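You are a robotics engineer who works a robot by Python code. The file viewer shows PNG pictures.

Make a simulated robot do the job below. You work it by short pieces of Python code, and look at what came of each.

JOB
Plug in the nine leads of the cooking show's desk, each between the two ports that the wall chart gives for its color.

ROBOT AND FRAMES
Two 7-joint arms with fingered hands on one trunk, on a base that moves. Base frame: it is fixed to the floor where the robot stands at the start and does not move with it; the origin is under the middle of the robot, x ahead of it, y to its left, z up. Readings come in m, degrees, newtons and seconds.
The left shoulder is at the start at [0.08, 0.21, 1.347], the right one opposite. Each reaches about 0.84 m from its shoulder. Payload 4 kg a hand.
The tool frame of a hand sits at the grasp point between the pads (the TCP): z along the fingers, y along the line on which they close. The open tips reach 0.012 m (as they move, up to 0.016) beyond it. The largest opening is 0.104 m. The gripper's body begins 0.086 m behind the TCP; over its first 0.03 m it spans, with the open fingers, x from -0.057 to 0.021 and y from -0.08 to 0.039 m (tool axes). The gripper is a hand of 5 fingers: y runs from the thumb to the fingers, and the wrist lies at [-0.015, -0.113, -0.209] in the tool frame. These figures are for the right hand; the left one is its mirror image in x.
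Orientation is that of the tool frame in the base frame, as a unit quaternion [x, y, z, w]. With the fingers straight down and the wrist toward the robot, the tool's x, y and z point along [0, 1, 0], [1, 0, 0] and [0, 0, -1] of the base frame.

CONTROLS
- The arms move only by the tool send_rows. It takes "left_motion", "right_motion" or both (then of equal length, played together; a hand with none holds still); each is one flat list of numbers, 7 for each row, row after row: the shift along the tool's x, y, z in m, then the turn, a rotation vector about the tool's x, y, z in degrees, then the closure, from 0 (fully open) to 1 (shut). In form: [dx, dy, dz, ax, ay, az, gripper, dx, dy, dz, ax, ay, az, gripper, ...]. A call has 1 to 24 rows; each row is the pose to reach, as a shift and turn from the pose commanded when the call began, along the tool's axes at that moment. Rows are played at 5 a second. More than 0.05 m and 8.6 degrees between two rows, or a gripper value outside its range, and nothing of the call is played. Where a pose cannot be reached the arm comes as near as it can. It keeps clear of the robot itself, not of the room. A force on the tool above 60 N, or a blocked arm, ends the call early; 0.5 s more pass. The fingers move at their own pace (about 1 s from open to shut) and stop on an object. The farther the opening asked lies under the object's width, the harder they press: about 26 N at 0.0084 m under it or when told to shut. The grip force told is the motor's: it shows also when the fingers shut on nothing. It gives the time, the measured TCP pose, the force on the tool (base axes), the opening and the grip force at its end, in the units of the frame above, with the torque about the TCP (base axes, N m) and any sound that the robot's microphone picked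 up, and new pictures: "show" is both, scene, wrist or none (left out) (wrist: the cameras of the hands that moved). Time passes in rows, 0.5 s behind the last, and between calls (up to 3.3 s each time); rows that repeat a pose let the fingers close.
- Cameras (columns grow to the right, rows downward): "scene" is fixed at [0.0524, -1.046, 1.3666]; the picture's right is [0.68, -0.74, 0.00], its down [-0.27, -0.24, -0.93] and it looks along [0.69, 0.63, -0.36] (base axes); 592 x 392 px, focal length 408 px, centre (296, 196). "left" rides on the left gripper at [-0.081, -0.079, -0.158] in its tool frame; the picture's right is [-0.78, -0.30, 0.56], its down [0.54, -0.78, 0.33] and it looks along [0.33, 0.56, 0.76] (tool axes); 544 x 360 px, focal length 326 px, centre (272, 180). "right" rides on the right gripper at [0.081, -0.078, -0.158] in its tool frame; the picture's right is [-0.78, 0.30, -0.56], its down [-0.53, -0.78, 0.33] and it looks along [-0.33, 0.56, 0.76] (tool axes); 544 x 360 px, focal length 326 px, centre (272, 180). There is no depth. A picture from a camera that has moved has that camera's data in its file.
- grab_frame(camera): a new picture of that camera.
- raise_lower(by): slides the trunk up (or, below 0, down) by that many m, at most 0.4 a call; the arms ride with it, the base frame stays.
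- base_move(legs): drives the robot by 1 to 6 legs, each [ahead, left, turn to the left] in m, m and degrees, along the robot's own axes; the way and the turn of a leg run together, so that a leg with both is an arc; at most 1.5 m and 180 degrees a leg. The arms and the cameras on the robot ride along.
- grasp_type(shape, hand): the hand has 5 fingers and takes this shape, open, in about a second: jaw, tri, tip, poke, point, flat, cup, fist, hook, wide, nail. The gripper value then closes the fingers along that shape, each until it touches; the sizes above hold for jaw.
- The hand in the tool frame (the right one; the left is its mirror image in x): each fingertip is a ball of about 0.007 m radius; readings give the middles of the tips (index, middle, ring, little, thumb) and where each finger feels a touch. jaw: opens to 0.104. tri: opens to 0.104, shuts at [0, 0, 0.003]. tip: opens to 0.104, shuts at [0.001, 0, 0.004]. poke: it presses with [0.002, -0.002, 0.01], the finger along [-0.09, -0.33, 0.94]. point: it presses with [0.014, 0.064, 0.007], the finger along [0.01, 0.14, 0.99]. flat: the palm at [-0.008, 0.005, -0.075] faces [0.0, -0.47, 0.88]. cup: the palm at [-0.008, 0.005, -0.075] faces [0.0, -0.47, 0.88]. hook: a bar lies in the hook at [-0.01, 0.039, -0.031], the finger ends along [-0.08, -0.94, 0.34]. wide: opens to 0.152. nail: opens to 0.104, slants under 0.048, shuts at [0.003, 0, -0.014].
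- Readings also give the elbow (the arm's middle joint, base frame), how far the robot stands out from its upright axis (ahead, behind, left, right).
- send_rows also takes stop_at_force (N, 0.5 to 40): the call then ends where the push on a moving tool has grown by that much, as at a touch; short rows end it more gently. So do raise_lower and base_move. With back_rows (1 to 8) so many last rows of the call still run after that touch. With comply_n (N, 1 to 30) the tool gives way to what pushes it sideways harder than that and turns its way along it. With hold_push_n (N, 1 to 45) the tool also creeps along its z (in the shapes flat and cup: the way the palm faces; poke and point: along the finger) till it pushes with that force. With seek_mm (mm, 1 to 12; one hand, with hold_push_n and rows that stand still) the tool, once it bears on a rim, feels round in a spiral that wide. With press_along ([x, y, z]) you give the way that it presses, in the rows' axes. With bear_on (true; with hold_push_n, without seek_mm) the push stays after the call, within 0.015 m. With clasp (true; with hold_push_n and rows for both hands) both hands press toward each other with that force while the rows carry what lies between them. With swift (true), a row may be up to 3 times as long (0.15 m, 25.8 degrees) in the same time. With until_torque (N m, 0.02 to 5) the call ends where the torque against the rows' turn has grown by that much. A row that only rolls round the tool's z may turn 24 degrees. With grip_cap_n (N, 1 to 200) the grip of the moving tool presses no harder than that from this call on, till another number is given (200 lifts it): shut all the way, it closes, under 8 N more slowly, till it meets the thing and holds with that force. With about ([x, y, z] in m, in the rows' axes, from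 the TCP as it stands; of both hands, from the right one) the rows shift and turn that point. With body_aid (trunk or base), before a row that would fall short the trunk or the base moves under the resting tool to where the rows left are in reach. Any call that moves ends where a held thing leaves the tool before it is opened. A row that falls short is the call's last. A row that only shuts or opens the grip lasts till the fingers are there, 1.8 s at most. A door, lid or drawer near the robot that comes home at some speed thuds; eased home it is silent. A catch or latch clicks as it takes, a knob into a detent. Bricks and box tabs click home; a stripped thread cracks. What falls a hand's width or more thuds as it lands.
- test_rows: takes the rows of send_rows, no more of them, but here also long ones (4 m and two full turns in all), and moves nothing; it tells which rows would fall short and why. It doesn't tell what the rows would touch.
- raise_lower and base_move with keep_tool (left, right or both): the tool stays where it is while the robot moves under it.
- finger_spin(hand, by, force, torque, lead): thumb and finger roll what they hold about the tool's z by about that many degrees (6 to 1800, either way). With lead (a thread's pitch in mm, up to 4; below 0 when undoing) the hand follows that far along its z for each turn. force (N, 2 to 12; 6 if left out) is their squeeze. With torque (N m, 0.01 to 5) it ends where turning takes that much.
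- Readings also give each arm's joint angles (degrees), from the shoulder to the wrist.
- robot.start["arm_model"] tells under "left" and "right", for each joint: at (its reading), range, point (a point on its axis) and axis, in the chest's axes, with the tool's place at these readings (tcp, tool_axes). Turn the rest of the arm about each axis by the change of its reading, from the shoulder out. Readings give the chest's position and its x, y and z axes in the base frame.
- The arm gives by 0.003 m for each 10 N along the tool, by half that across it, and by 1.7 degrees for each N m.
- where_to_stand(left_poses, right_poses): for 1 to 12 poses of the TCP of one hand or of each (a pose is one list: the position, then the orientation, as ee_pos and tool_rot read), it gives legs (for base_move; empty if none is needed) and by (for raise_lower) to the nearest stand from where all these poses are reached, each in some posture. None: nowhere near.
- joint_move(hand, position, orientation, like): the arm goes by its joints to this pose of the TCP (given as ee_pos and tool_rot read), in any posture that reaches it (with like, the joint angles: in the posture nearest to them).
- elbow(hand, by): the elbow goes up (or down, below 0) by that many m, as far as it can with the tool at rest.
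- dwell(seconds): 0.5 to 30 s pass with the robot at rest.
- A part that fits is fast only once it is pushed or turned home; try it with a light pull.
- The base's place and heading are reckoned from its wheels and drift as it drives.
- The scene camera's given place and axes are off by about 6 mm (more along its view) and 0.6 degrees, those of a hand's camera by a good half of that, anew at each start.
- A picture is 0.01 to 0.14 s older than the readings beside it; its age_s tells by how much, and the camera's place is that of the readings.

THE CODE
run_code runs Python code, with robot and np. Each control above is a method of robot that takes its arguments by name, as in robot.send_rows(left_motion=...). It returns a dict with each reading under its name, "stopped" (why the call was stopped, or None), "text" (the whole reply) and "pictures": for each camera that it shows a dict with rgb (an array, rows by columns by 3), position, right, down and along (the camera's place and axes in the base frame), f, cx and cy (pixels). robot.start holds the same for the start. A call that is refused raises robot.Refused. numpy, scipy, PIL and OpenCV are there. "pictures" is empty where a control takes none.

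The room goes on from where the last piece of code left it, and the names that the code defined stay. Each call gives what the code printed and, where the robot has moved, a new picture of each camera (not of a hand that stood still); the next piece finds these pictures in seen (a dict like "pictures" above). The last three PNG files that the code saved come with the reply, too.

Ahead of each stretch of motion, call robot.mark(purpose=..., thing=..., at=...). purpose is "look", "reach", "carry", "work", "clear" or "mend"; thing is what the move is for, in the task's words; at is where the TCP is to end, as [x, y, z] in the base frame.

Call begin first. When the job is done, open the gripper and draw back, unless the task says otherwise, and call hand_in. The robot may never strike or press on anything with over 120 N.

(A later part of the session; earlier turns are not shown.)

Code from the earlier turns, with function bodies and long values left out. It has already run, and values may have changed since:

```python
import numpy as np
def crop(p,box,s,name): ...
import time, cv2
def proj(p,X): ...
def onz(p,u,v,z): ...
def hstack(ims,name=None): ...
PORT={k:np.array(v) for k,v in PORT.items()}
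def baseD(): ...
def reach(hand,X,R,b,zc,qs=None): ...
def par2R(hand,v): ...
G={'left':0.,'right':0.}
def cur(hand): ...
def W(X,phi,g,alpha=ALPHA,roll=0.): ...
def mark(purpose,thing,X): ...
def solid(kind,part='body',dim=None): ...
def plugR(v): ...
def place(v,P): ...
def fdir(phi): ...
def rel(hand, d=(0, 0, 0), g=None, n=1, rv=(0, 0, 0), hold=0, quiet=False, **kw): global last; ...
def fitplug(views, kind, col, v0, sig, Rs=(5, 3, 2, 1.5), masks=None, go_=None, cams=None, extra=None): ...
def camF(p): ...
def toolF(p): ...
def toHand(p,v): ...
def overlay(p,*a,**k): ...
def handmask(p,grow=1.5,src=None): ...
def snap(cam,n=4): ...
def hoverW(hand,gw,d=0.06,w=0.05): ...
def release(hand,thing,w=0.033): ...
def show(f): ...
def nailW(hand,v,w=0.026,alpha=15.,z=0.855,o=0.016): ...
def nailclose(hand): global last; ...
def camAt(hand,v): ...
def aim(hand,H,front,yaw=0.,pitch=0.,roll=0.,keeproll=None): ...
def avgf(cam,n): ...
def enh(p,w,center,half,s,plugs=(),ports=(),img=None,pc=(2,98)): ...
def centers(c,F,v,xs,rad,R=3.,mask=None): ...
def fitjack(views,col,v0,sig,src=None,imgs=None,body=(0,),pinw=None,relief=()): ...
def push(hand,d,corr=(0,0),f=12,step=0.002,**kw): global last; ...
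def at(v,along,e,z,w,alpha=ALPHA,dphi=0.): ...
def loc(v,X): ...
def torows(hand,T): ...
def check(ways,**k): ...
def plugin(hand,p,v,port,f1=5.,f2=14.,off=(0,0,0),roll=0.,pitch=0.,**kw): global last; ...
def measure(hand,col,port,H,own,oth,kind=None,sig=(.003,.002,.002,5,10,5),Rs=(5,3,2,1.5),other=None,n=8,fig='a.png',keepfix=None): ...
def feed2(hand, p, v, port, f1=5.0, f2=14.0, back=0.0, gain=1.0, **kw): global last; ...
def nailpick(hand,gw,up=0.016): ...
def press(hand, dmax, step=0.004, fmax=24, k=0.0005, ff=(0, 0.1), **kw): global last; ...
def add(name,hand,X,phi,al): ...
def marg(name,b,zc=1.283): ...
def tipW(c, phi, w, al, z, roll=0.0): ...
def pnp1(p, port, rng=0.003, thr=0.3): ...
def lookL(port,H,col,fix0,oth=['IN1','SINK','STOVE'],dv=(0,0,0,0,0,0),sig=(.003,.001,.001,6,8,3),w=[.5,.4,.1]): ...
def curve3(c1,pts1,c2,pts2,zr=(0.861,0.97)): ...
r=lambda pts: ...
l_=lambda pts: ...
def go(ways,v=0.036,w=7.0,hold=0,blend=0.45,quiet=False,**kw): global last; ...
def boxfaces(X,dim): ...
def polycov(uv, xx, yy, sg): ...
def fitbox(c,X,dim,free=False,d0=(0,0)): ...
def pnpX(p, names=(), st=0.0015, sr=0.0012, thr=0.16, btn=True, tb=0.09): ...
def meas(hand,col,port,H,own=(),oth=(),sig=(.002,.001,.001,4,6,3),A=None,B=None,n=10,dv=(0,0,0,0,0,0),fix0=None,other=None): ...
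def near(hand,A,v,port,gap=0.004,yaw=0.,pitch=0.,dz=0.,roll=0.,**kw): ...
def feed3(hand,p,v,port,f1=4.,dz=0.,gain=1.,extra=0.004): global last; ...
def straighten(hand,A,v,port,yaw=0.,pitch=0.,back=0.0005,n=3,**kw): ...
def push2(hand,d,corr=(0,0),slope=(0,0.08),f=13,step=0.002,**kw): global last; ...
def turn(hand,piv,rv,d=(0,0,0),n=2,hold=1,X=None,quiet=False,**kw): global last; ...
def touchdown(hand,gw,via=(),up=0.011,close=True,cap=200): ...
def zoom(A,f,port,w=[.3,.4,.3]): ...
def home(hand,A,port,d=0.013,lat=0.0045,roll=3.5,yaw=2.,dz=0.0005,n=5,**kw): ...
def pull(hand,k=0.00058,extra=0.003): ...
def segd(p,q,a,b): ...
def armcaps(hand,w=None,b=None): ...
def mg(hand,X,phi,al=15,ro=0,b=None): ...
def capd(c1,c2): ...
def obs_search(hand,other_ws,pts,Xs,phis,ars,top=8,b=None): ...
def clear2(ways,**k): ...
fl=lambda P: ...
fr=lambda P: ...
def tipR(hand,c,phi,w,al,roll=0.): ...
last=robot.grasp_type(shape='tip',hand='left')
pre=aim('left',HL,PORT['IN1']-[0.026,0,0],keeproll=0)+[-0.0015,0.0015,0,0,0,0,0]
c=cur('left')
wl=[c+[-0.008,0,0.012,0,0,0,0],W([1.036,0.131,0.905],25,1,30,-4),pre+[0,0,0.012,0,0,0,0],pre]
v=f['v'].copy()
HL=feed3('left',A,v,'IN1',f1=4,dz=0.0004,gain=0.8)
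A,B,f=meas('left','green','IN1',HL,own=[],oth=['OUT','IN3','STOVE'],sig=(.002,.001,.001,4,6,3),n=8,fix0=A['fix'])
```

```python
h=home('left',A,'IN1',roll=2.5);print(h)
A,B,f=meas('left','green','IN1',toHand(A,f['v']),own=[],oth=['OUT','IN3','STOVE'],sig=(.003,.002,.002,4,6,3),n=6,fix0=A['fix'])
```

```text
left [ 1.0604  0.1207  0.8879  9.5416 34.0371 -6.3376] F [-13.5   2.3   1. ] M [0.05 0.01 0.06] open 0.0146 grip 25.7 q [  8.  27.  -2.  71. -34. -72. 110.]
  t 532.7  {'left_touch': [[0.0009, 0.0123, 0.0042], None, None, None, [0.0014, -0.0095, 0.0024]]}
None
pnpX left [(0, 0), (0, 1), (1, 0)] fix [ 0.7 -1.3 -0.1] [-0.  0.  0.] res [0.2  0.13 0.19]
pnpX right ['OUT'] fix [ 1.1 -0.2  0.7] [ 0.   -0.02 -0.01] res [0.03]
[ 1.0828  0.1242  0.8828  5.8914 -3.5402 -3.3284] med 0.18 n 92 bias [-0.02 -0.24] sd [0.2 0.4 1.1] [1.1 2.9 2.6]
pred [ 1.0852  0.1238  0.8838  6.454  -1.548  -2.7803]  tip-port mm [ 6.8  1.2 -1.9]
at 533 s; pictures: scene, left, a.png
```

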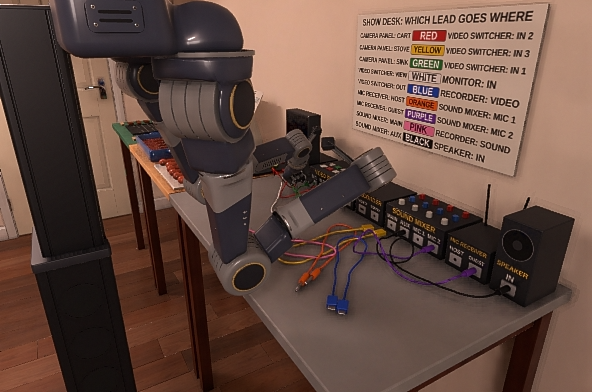

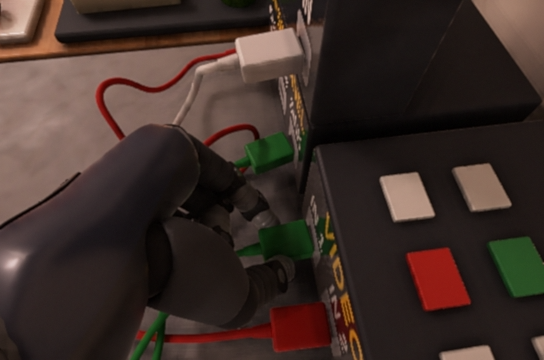

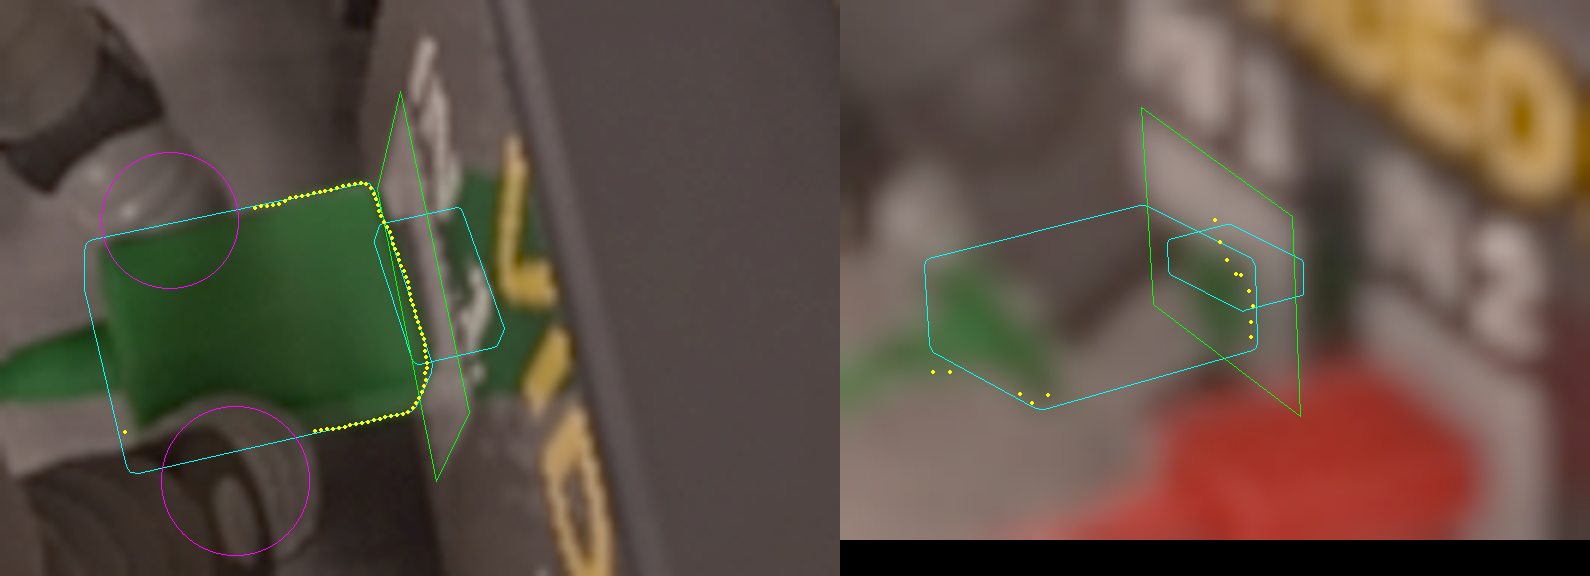

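```python
turn('left',PORT['IN1'],(1.5,-1.5,-4.),(0.004,0,0),n=3,hold=0,X=toolF(A)[0]);print(last.get('heard'))
A,B,f=meas('left','green','IN1',toHand(A,f['v']),own=[],oth=['OUT','IN3','STOVE'],sig=(.003,.002,.002,4,6,3),n=6,fix0=A['fix'])
```

```text
left [ 1.0628  0.1223  0.888   5.6279 35.4237 -5.0338] F [-17.4   2.3  -0.5] M [0.03 0.02 0.06] open 0.0145 grip 26.1 q [ 10.  26.  -3.  72. -34. -68. 107.]
  t 533.8  {'left_touch': [[-0.0004, 0.0114, 0.0041], None, None, None, [0.0009, -0.0088, 0.0023]], 'heard': 'snap'}
snap
pnpX left [(0, 0), (0, 1), (1, 0)] fix [ 1.5 -2.2 -0. ] [-0.   -0.   -0.01] res [0.17 0.07 0.1 ]
pnpX right ['OUT'] fix [ 0.3 -1.  -0.5] [-0.01  0.   -0.01] res [0.03]
[ 1.0843  0.124   0.8843  0.8641  0.8918 -1.3036] med 0.15 n 94 bias [-0.15 -0.3 ] sd [0.2 0.4 1. ] [0.9 2.6 2.5]
pred [ 1.0853  0.1248  0.883   2.2591 -2.2583 -1.8929]  tip-port mm [8.3 0.2 0.3]
at 534 s; pictures: scene, left, a.png
```

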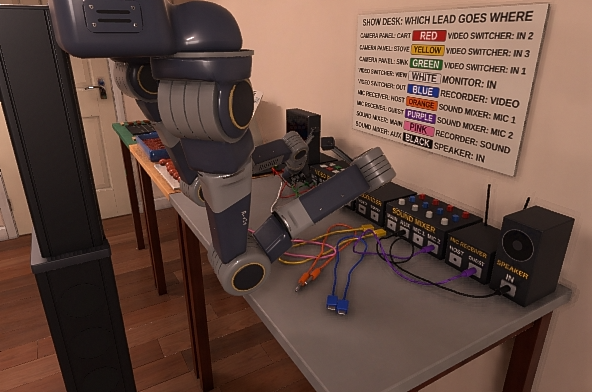

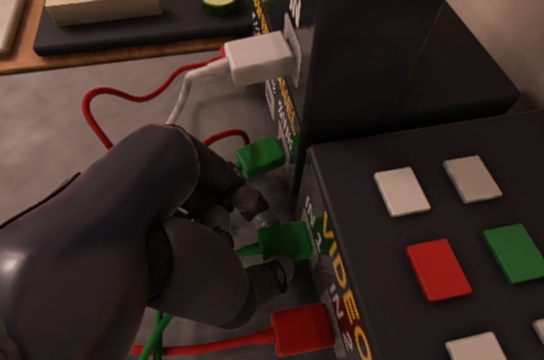

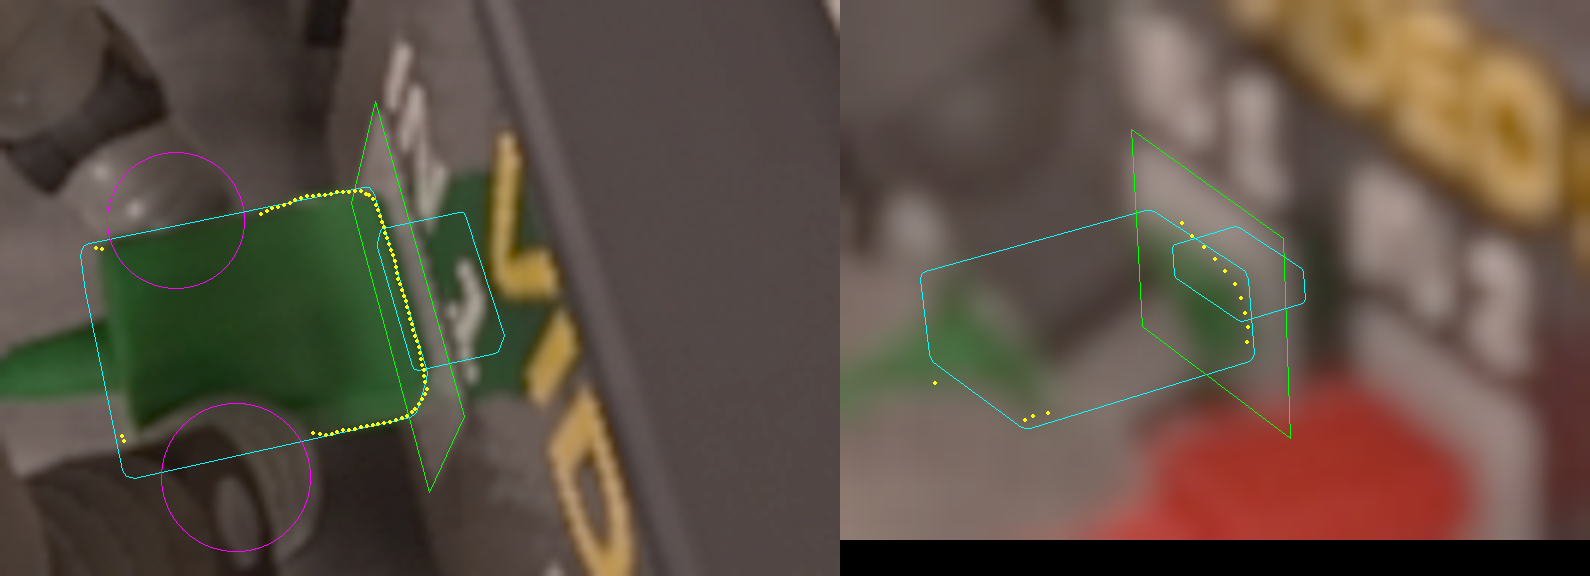

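```python
ok=pull('left');print(ok)
if not last.get('heard'): release('left','green lead plug in IN 1',0.031)
c=cur('left');g=G['left'];gr=G['right']
gwb=tipW([0.772,-0.438,0],-137,0.031,33,0.8728);hv=hoverW('left',gwb,0.085,0.031);print(np.round(hv,3))
wl=[c+[-0.008,0,0.03,0,0,0,0],W([1.0,0.10,0.99],-5,g,33),W([0.90,-0.10,1.02],-65,g,33),W([0.80,-0.32,1.0],-120,g,33),hv]
wr=[W([0.94,-0.45,1.04],125,gr,30,-15),W([0.93,-0.66,1.07],125,gr,22,-10)]
check({'left':wl,'right':wr});clear2({'left':wl,'right':wr})
for h,w in (('left',hv),('left',gwb),('right',wr[-1])):
    q,e,m,el=reach(h,w[:3],par2R(h,w),baseD(),1.283);print(h,round(e,4),int(m),np.round(el,2),np.round(camAt(h,w)['position'],2),np.round(proj(camAt(h,w),np.array([0.77,-0.455,0.87]))))
```

```text
pull from -17.5 to [ 2.7  2.4 -2.6] moved mm -1.9 None
True
[   0.756   -0.406    0.95  -137.      33.       0.       0.702]
25 rows: ['every row is in reach']
arm-arm clearance cm [15, 17, 19, 22, 24, 26, 28, 29, 29, 29, 29, 29, 29, 28, 28, 27, 27, 26, 26, 25, 25, 24, 25, 24, 24]
left 0.0 39 [ 0.57 -0.06  0.98] [ 0.72 -0.34  1.13] [287. 230.]
left 0.0 54 [ 0.57 -0.07  0.99] [ 0.73 -0.37  1.05] [292. 226.]
right 0.0 18 [ 0.61 -0.71  1.13] [ 0.83 -0.71  1.24] [-29. 254.]
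at 537 s; pictures: scene, left
```

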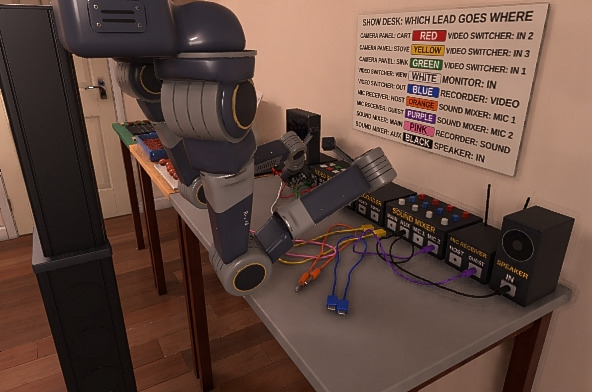

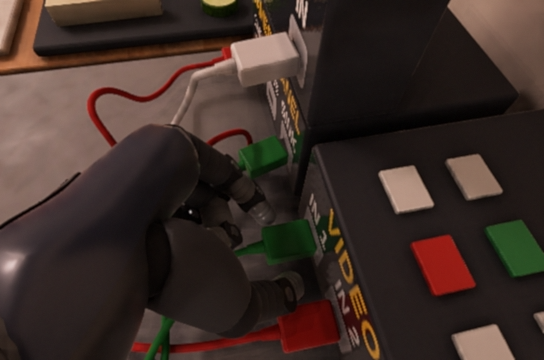

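```python
wr=[W([0.945,-0.53,1.04],122,gr,28,-15)]
clear2({'left':wl,'right':wr})
if check({'left':wl,'right':wr}):
    mark('reach','blue lead plug',gwb)
    go({'left':wl,'right':wr})
    L=snap('left',12);Rr=snap('right',12);S=snap('scene',8)
    overlay(L,[],center=[0.772,-0.45,0.868],half=(100,80),s=6,gamma=0.6).save('a.png')
    crop(np.clip(255*(Rr['rgb']/255.)**0.6,0,255).astype(np.uint8),(0,0,300,360),3.5,'b.png')
```

```text
arm-arm clearance cm [15, 16, 18, 20, 22, 24, 26, 26, 26, 25, 24, 23, 22, 21, 20, 19, 18, 17, 16, 16, 15, 15, 15, 14, 14]
25 rows: ['every row is in reach']
left [   0.7569   -0.4086    0.953  -137.0815   33.2307    0.0041] F [-0.7 -0.5  0.7] M [-0.02 -0.05 -0.04] open 0.0308 grip 0.0 q [-15.  12. -29. 102.  34. -74.  12.]
right [  0.9453  -0.5281   1.0409 122.0632  28.1088 -14.6281] F [ 0.1 -0.3 -0.3] M [ 0.01 -0.01  0.  ] open 0.0222 grip 0.0 q [  29.   36.   10.   82.   58. -111.  -37.]
  t 543.8
at 544 s; pictures: scene, right, left, a.png, b.png
```

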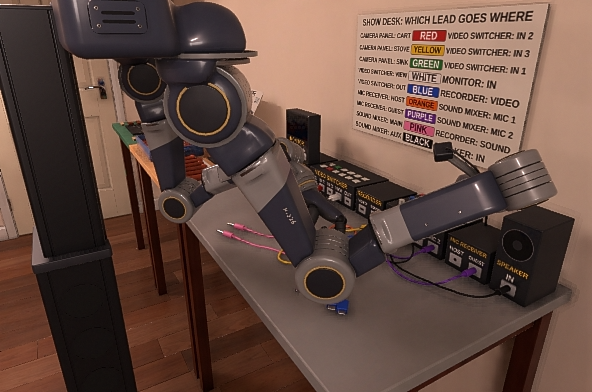

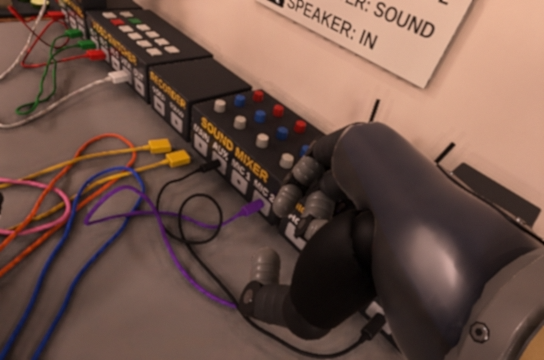

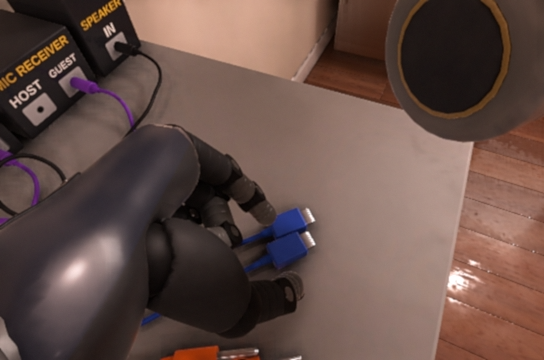

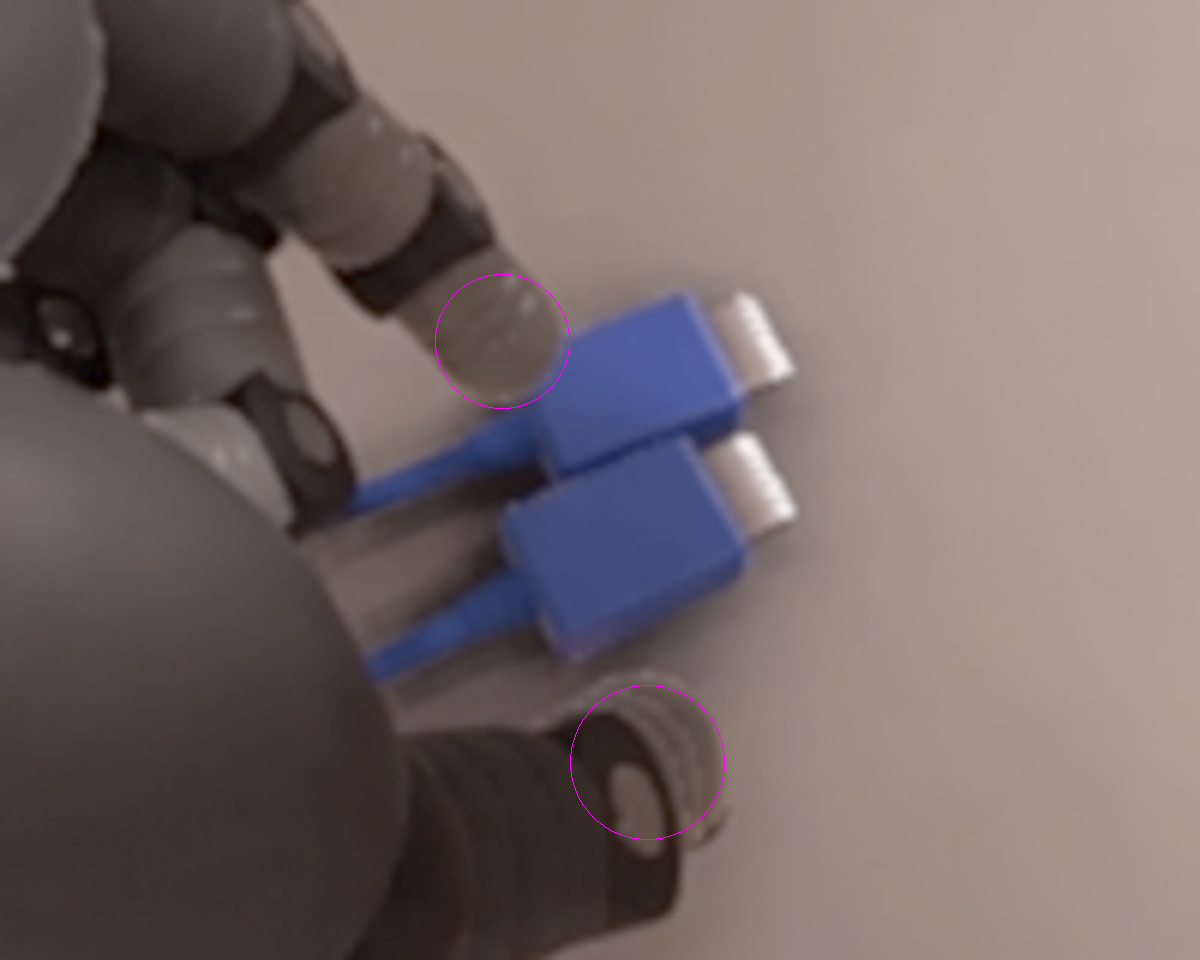

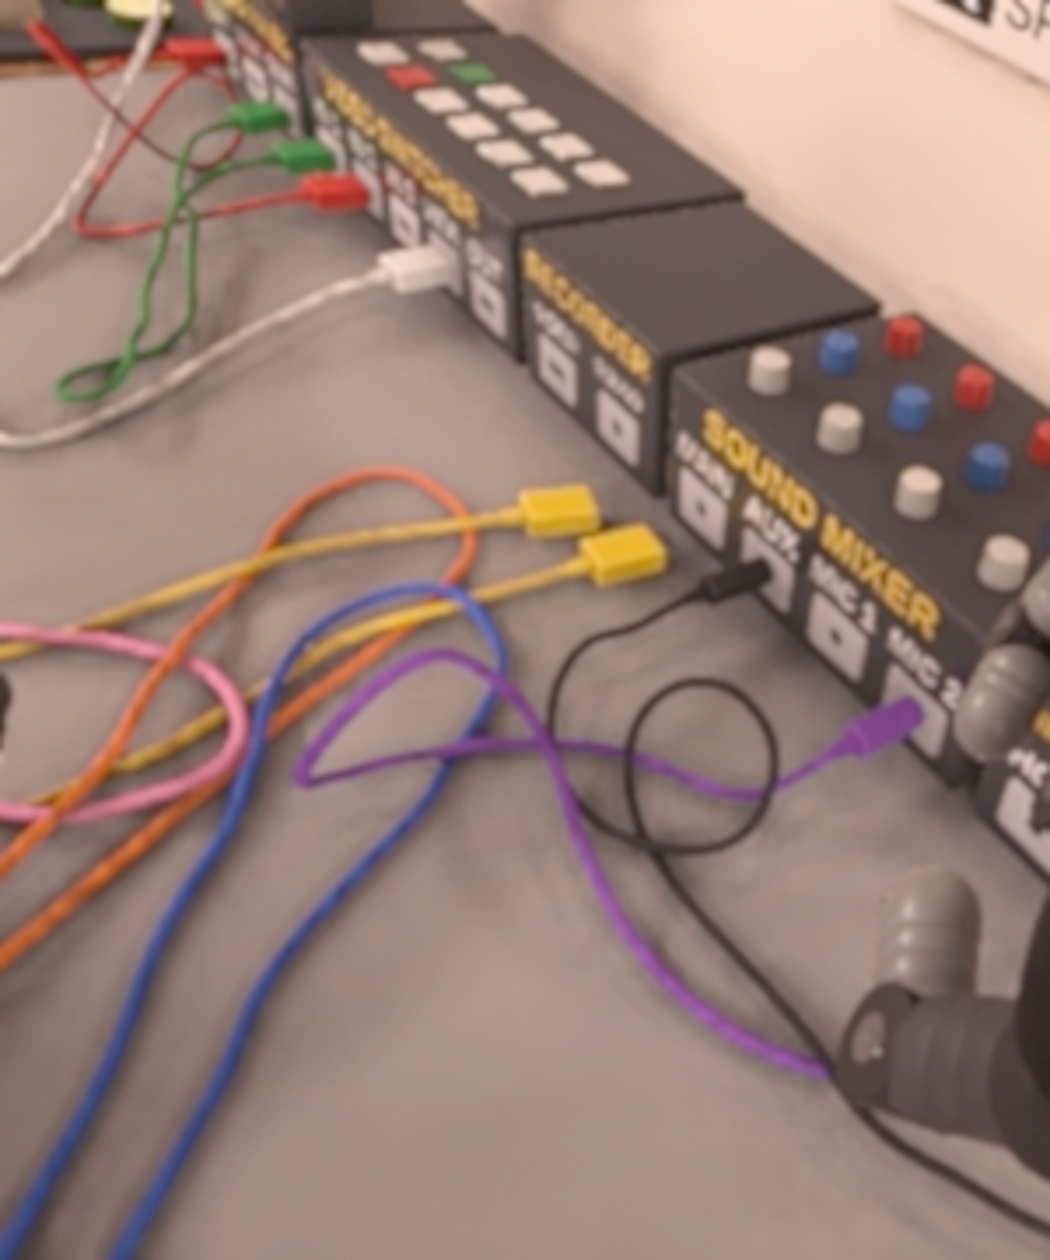

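```python
cL=camF(L);u0=proj(cL,np.array([0.772,-0.45,0.868]));o=(int(u0[0]-100),int(u0[1]-80));px=lambda x,y,z:onz(cL,o[0]+x/6-.5,o[1]+y/6-.5,z)
for nm,(a,b_,c_,d_) in {'B1':((690,437),(745,545),(505,512),(560,622)),'B2':((688,295),(742,398),(515,362),(555,478))}.items():
    Fr=(px(*a,0.8725)+px(*b_,0.8725))/2;Bk=(px(*c_,0.8725)+px(*d_,0.8725))/2;d=Fr-Bk;print(nm,np.round(Fr,4),np.round(np.degrees(np.arctan2(d[1],d[0])),1),np.linalg.norm(d),np.linalg.norm(px(*a,0.8725)-px(*b_,0.8725)))
    globals()['v'+nm]=np.array([Fr[0],Fr[1],0.8672,np.degrees(np.arctan2(d[1],d[0])),0,0])
def polymask(p,kind,v,grow=1):
    q=proj(camF(p),place(v,solid(kind,'body')));m=np.zeros(p['rgb'].shape[:2],np.uint8);cv2.fillConvexPoly(m,cv2.convexHull((q*16).astype(np.int32)),1,shift=4);return cv2.dilate(m,np.ones((2*grow+1,)*2,np.uint8))>0
f1=fitplug([L],'h','blue',vB1,[.002,.002,.0002,4,.3,.3],masks=[handmask(L)|polymask(L,'h',vB2,1)]);show(f1)
f2=fitplug([L],'h','blue',vB2,[.002,.002,.0002,4,.3,.3],masks=[handmask(L)|polymask(L,'h',vB1,1)]);show(f2)
vB1,vB2=f1['v'],f2['v']
overlay(L,[('h',vB1),('h',vB2)],center=[0.772,-0.45,0.868],half=(70,55),s=8,gamma=0.6).save('a.png')
Rb=plugR(vB1)
for nm,P in (('c1',[(500,592),(430,630),(375,660)]),('c2',[(510,437),(440,468),(355,500)])): print(nm,[np.round(Rb.T@(px(x,y,0.866)-vB1[:3])*1e3,1)[:2].tolist() for x,y in P])
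print(np.round(Rb.T@(vB2[:3]-vB1[:3])*1e3,1))
```

```text
B1 [ 0.7566 -0.4544  0.8725] -131.9 0.028247407930099295 0.01795832683379669
B2 [ 0.7658 -0.4755  0.8725] -131.2 0.028920632523623868 0.018779097110204566
[   0.7562   -0.4553    0.8672 -127.6985    0.0239   -0.0011] med 0.24 n 75 bias [-0.32] sd [0.2 0.2 0.2] [0.9 0.3 0.3]
[   0.7645   -0.4759    0.8672 -132.9619   -0.0059   -0.0045] med 0.04 n 45 bias [-0.1] sd [0.2 0.6 0.2] [1.3 0.3 0.3]
c1 [[-33.9, 3.0], [-45.0, 2.5], [-53.6, 2.2]]
c2 [[-22.1, 23.8], [-33.4, 24.2], [-46.5, 25.4]]
[11.2 19.1 -0. ]
at 544 s; pictures: a.png
```

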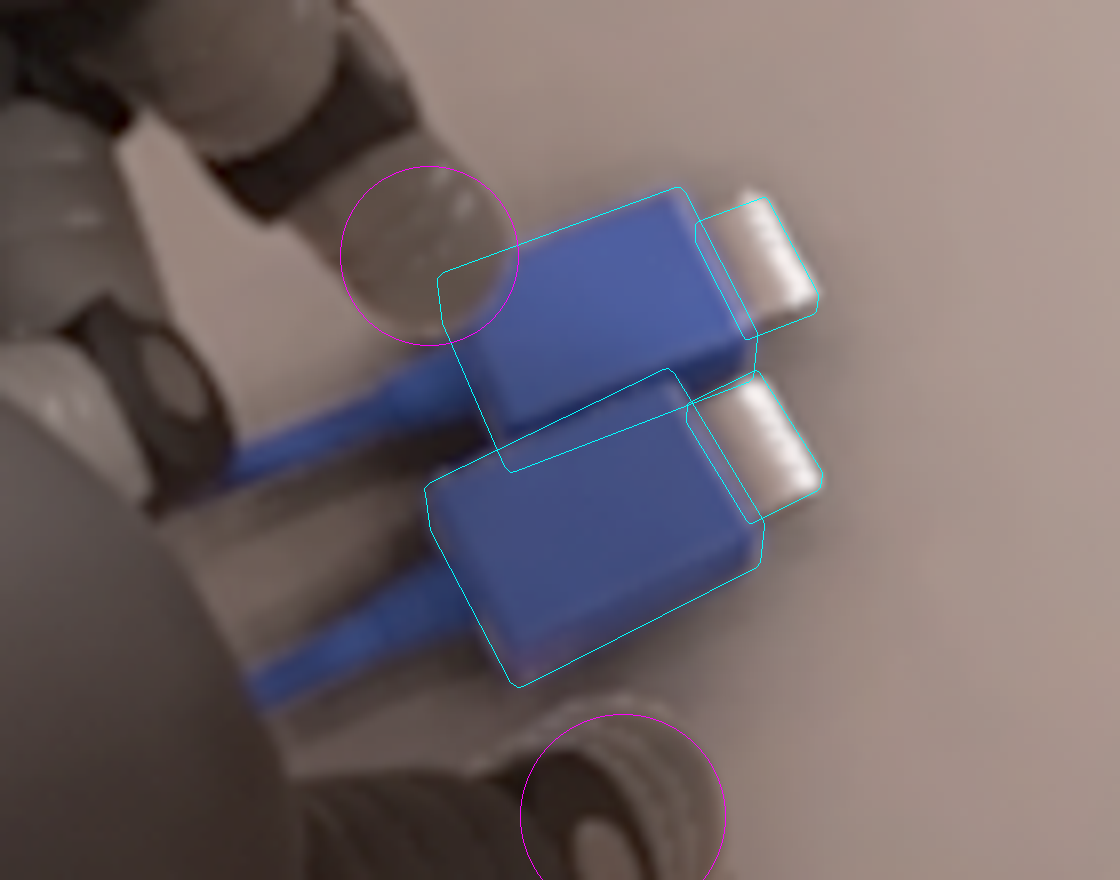

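```python
ph=-130.
def bp(x,y,w,z=0.8718,al=30): return tipW(vB1[:3]+Rb@[x,y,0],ph,w,al,z)
w0=bp(-0.043,-0.009,0.031);w1=bp(-0.042,0.001,0.055)
go({'left':[w0+[0,0,0.014,0,0,0,0]]},v=0.022,quiet=True)
go({'left':[w0]},v=0.005,stop_at_force=2.)
L=snap('left',6);im1=overlay(L,[('h',vB1),('h',vB2)],center=vB1[:3],half=(110,90),s=4,gamma=0.6)
if cur('left')[2]<0.874:
    w1[2]=cur('left')[2]
    go({'left':[w1]},v=0.004,hold=1)
L=snap('left',8);hstack([im1,overlay(L,[('h',vB1),('h',vB2)],center=vB1[:3],half=(110,90),s=4,gamma=0.6)],'a.png')
```

```text
left [   0.7758   -0.4122    0.8724 -130.2055   30.2444   -0.1951] F [1.2 0.5 0.9] M [-0.01  0.04 -0.05] open 0.0308 grip 0.0 q [-16.   7. -29.  93.  28. -59.  10.]
  t 547.8 stopped in row 5 (left hand): the force on the tool changed by as much as was asked; the commanded pose now lies on the row's line, as far along as the tool got {'left_touch': [None, None, None, None, [0.0051, -0.0257, 0.0121]]}
left [   0.7858   -0.4217    0.8733 -130.3424   30.2242   -0.158 ] F [-0.3 -0.6  0.3] M [-0.01  0.02  0.01] open 0.0538 grip 0.0 q [-17.  10. -30.  90.  28. -58.  12.]
  t 549.6  {'left_touch': [None, None, None, None, [0.0063, -0.0384, 0.0112]]}
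at 550 s; pictures: scene, left, a.png
```

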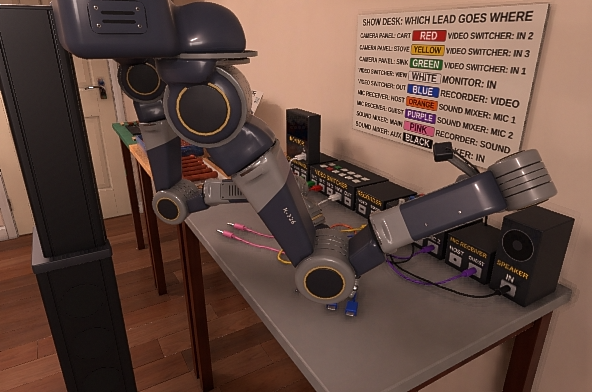

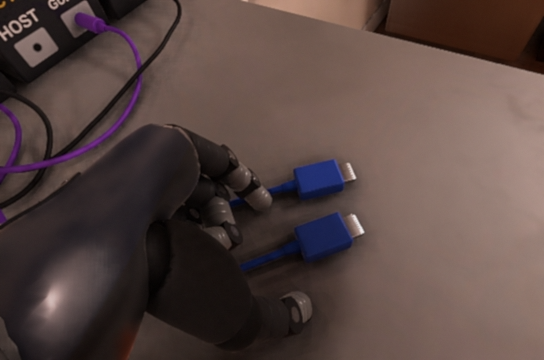

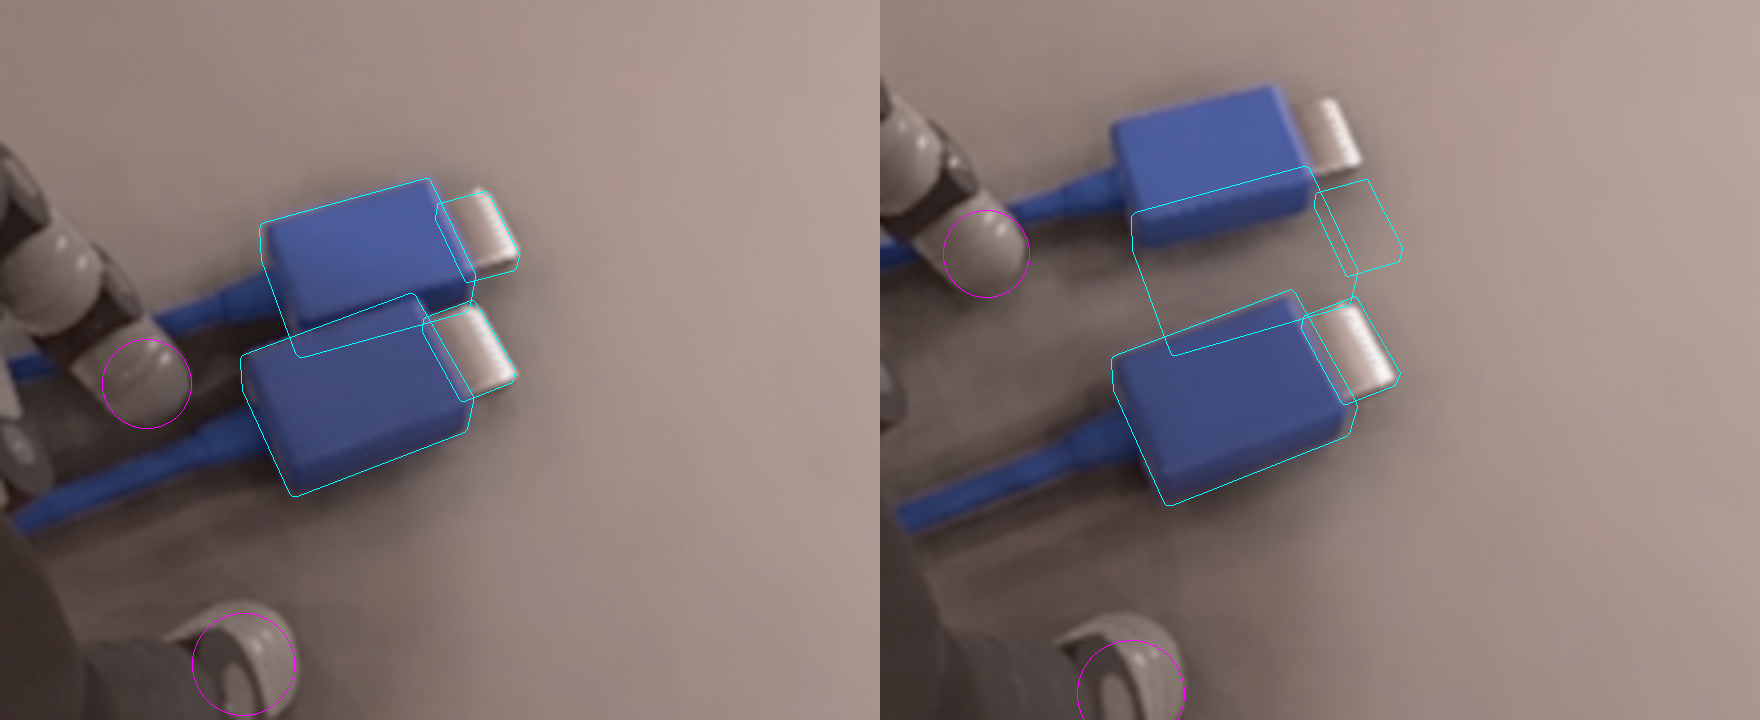

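```python
f=fitplug([L],'h','blue',vB1,[.002,.002,.0002,4,.3,.3],masks=[handmask(L)]);show(f);vB1=f['v']
gw=tipW(vB1[:3]-0.019*fdir(vB1[3])-0.001*fdir(vB1[3]+90),vB1[3],0.030,33,0.8728)
wm=tipW(vB1[:3]-0.040*fdir(vB1[3])-0.001*fdir(vB1[3]+90),vB1[3],0.030,32,0.8745)
go({'left':[wm]},v=0.01,hold=1,quiet=True)
go({'left':[gw+[0,0,0.001,0,0,0,0],gw+[0,0,-0.002,0,0,0,0]]},v=0.005,stop_at_force=2.)
L=snap('left',6);f=fitplug([L],'h','blue',vB1,[.002,.002,.0002,4,.3,.3],masks=[handmask(L)]);show(f);vB1=f['v'];H=toHand(L,vB1);print(H[0]-0.019*H[1][:,0])
overlay(L,[('h',vB1)],center=vB1[:3],half=(110,90),s=4,gamma=0.6).save('a.png')
```

```text
[   0.7562   -0.4547    0.8672 -129.0896    0.0188    0.0124] med 0.11 n 135 bias [-0.69] sd [0.1 0.1 0.2] [0.4 0.3 0.3]
left [   0.77     -0.4382    0.872  -128.9409   32.6597    0.0968] F [-0.1  0.2 -0.4] M [ 0.   -0.01  0.  ] open 0.0302 grip 0.1 q [-19.   9. -30.  90.  27. -55.  16.]
  t 553.1 stopped in row 7 (left hand): the force on the tool changed by as much as was asked; the commanded pose now lies on the row's line, as far along as the tool got 
[   0.7555   -0.4553    0.8672 -129.219    -0.0568    0.0194] med 0.16 n 138 bias [-0.57] sd [0.1 0.1 0.2] [0.4 0.3 0.3]
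[ 0.0004 -0.0008  0.0052]
at 553 s; pictures: scene, left, a.png
```

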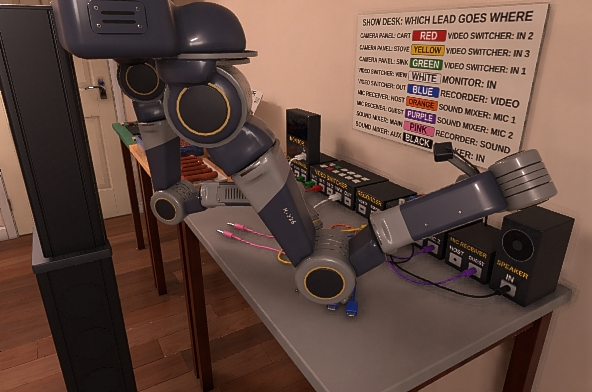

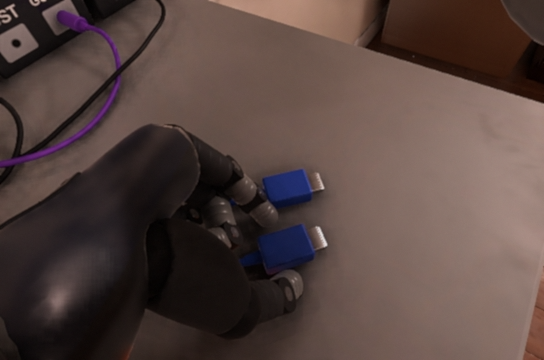

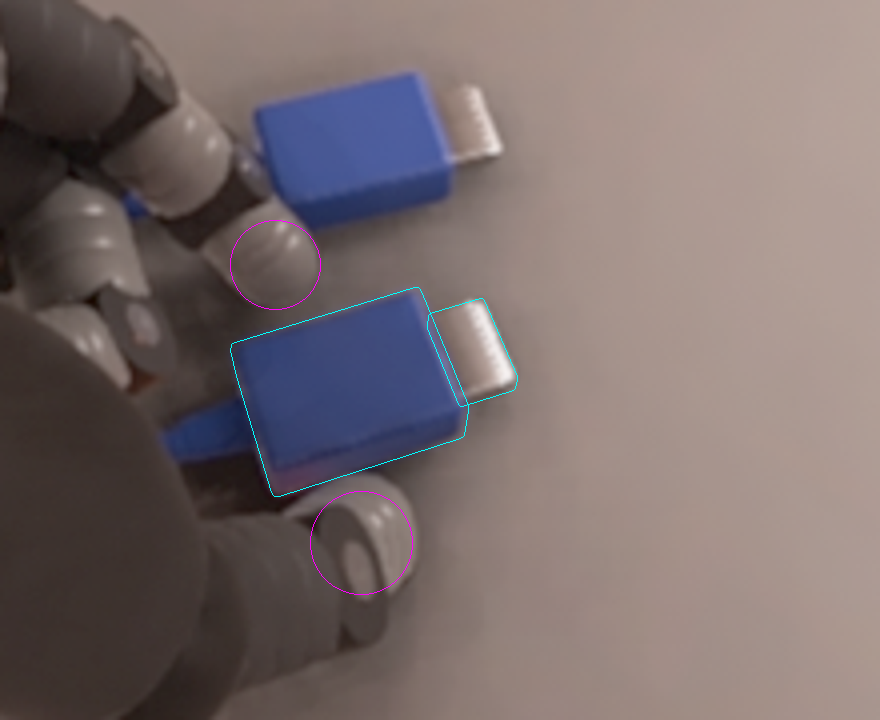

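```python
rel('left',(0,0,0.0002),g=1.0,hold=1,grip_cap_n=22);print(last['left_fingertips'][0],last['left_fingertips'][4])
L=snap('left',8);f=fitplug([L],'h','blue',vB1,[.002,.002,.0005,4,1.5,.5],masks=[handmask(L)|polymask(L,'h',vB2+[0.015,-0.012,0,0,0,0],2)]);show(f);HL=toHand(L,f['v']);print(HL[0],HL[0]-0.019*HL[1][:,0])
overlay(L,[('h',f['v'])],center=vB1[:3],half=(85,70),s=5,gamma=0.6,pts=f['pts'][0]).save('a.png')
pre=aim('left',HL,PORT['VIDEO']-[0.025,0,0],yaw=2,keeproll=0)+[-0.001,0.0015,0,0,0,0,0];print(np.round(pre,3))
c=cur('left');wl=[c+[0,0,0.035,0,0,0,0],W([0.78,-0.34,0.99],-105,1,33),W([0.86,-0.17,1.0],-40,1,33),W([1.0,-0.139,0.94],-2,1,33),pre+[0,0,0.012,0,0,0,0],pre]
wr=[W([0.96,-0.53,1.04],120,gr,30,-15),W([0.995,-0.46,1.0],118,gr,38,-20)]
check({'left':wl,'right':wr});clear2({'left':wl,'right':wr});print(np.round(camAt('right',wr[-1])['position'],3),proj(camAt('right',wr[-1]),PORT['VIDEO']))
```

```text
left [   0.7689   -0.4375    0.8729 -128.9409   32.6597    0.0968] F [-0.3 -0.3  1.9] M [0.03 0.08 0.03] open 0.016 grip 10.0 q [-19.   9. -30.  90.  27. -55.  16.]
  t 554.2  {'left_touch': [[-0.0019, 0.0078, 0.0035], None, None, None, [-0.0009, -0.0131, 0.0034]]}
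[-0.0022, 0.013, 0.0038] [-0.001, -0.0187, 0.0032]
[   0.7528   -0.4539    0.867  -132.3723   -0.3706    0.0784] med 0.18 n 94 bias [-0.44] sd [0.2 0.2 0.5] [0.6 1.1 0.5]
[-0.0166 -0.0026  0.0152] [-0.0007 -0.0015  0.0049]
[ 1.037 -0.137  0.888  5.443 33.067 -0.     1.   ]
23 rows: ['every row is in reach']
arm-arm clearance cm [15, 14, 16, 17, 18, 19, 20, 21, 22, 22, 22, 22, 22, 22, 22, 22, 22, 22, 21, 18, 15, 13, 12]
[ 0.889 -0.56   1.143] [157.5627 151.5554]
at 554 s; pictures: scene, left, a.png
```

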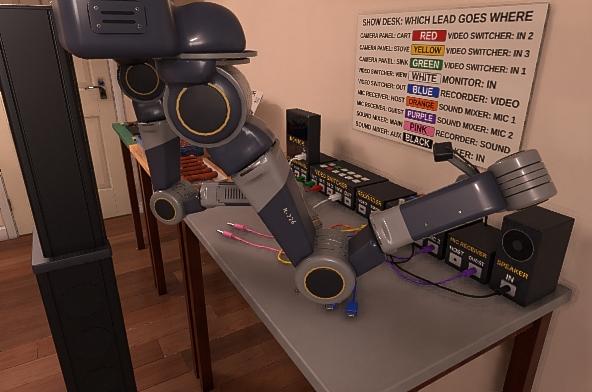

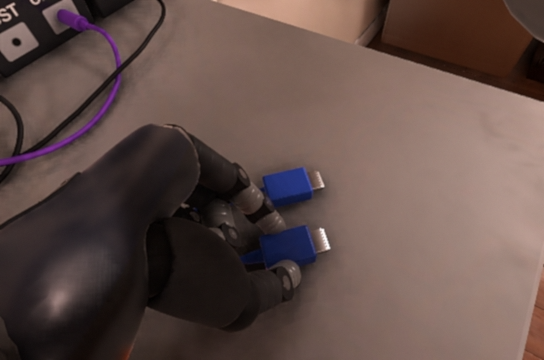

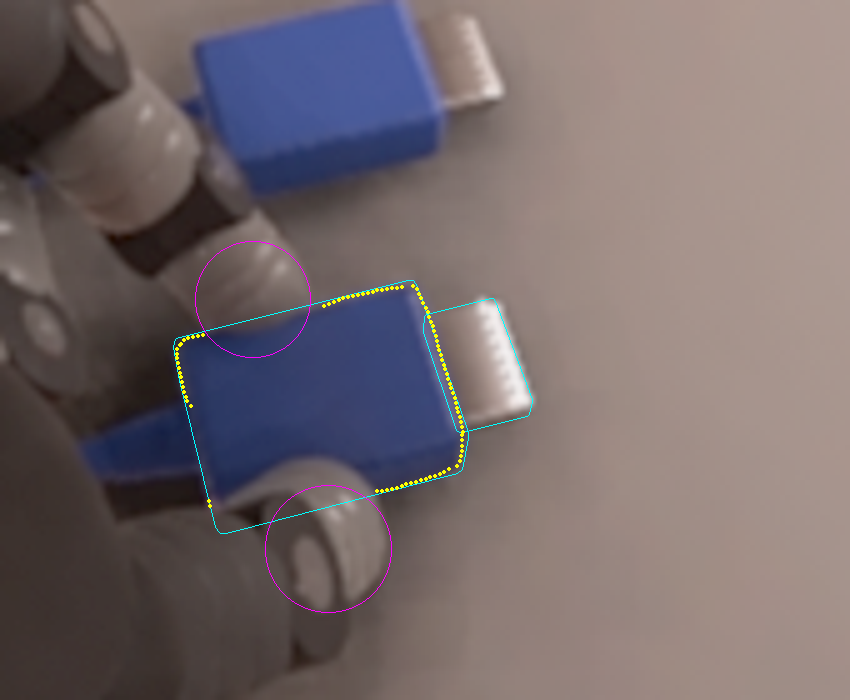

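```python
mark('carry','blue lead plug to RECORDER VIDEO',pre)
go({'left':wl,'right':wr},v=0.032,hold=1)
A,B,f=meas('left','blue','VIDEO',HL,own=['VIDEO','OUT','IN3'],oth=['OUT','VIDEO','SOUND','MAIN','MIC1'],sig=(.002,.001,.001,4,6,.5),n=12)
```

```text
left [ 1.036  -0.1361  0.8872  5.7489 32.8261 -0.0147] F [ 0.1 -0.2  0.1] M [0.01 0.04 0.03] open 0.0153 grip 9.4 q [-19.  33. -19.  62. -38. -96. 139.]
right [  0.9938  -0.4591   0.9984 117.9902  38.0223 -19.9426] F [-0.1 -0.   0. ] M [0.01 0.01 0.  ] open 0.0222 grip 0.0 q [ 23.  32.   7.  72.  64. -95. -38.]
  t 560.8  {'left_touch': [[-0.0002, 0.0088, 0.0045], None, None, None, [0.0003, -0.0119, 0.0031]]}
pnpX left ['VIDEO', 'OUT', (0, 4), (1, 4)] fix [ 1.3 -1.2  0.2] [-0.01  0.01  0.02] res [0.23 0.36 0.26 0.31]
pnpX right ['OUT', 'VIDEO', 'SOUND', 'MAIN', 'MIC1'] fix [ 1.2 -2.9  0. ] [-0.01 -0.01  0.01] res [0.13 0.07 0.13 0.09 0.07]
[ 1.0582 -0.1388  0.88    3.3494  0.4322 -0.0858] med 0.19 n 124 bias [-0.51 -0.33] sd [0.1 0.2 0.5] [0.6 1.4 0.5]
pred [ 1.0596 -0.1391  0.8819  2.2546 -0.0865 -0.062 ]  tip-port mm [-17.8   0.8  -4. ]
at 563 s; pictures: scene, right, left, a.png
```

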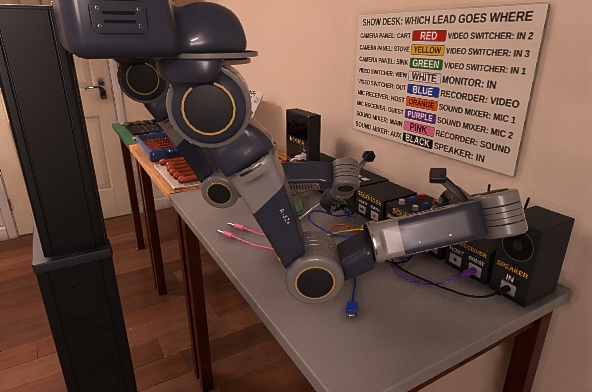

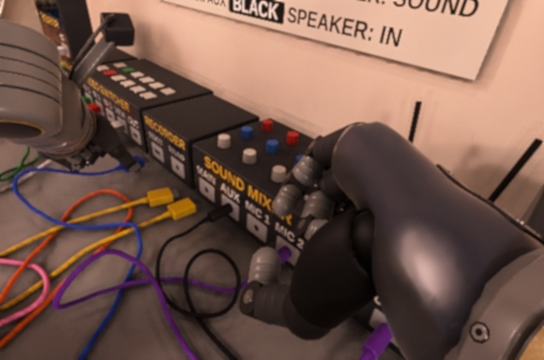

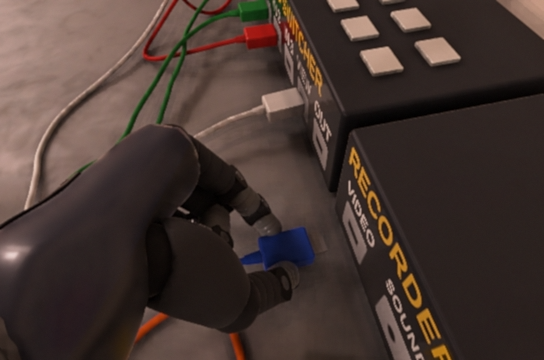

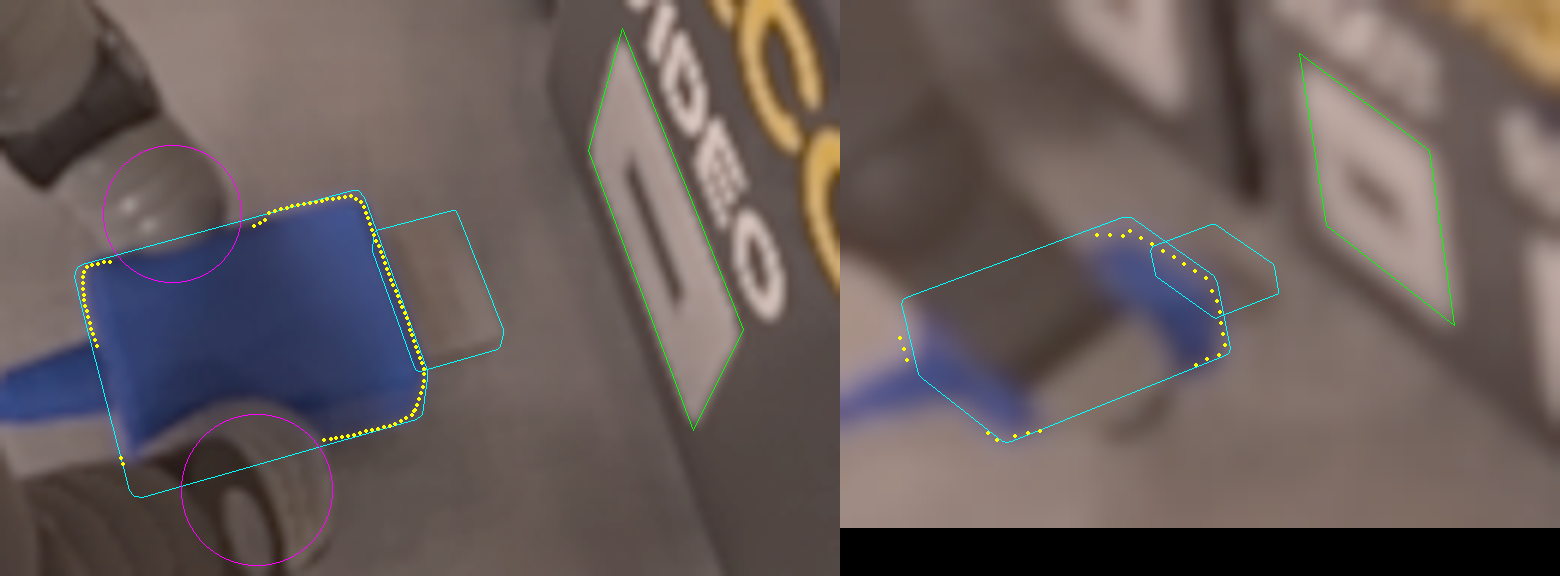

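```python
mark('work','blue lead plug into RECORDER VIDEO',pre+[0.025,0,0,0,0,0,0])
HL=near('left',A,f['v'],'VIDEO',gap=0.0045,yaw=2,pitch=0,roll=f['v'][5],dz=0.0003,grip_cap_n=200);print(HL[0]-0.019*HL[1][:,0],last['left_fingertips'][0],last['left_fingertips'][4])
A,B,f=meas('left','blue','VIDEO',HL,own=['VIDEO','OUT'],oth=['OUT','SOUND','MAIN','MIC1'],sig=(.002,.001,.001,4,6,.5),n=12,fix0=A['fix'])
```

```text
left [ 1.05   -0.1367  0.8899  4.5035 32.4708  0.1927] F [-0.8  0.3 -0.7] M [-0.01 -0.   -0.01] open 0.0139 grip 12.0 q [-18.  35. -19.  60. -37. -95. 137.]
  t 563.9  {'left_touch': [[-0.0018, 0.0088, 0.0041], None, None, None, [-0.0004, -0.012, 0.0026]]}
[ 0.0016 -0.0015  0.0059] [-0.0009, 0.0133, 0.005] [0.0002, -0.0169, 0.0031]
pnpX left ['OUT', (0, 4), (1, 4)] fix [ 0.1 -2.1  1.4] [-0. -0. -0.] res [0.08 0.35 0.16]
pnpX right ['OUT', 'SOUND', 'MAIN', 'MIC1'] fix [ 1.1 -2.8  0.2] [ 0.   -0.01 -0.01] res [0.17 0.26 0.02 0.05]
[ 1.0719 -0.1402  0.8836  0.9567  0.1285  0.0559] med 0.19 n 125 bias [-0.47 -0.18] sd [0.1 0.2 0.5] [0.6 1.4 0.5]
pred [ 1.0716 -0.1397  0.884   2.1561  0.178   0.1269]  tip-port mm [-4.1 -0.9 -0.6]
at 566 s; pictures: scene, left, a.png
```

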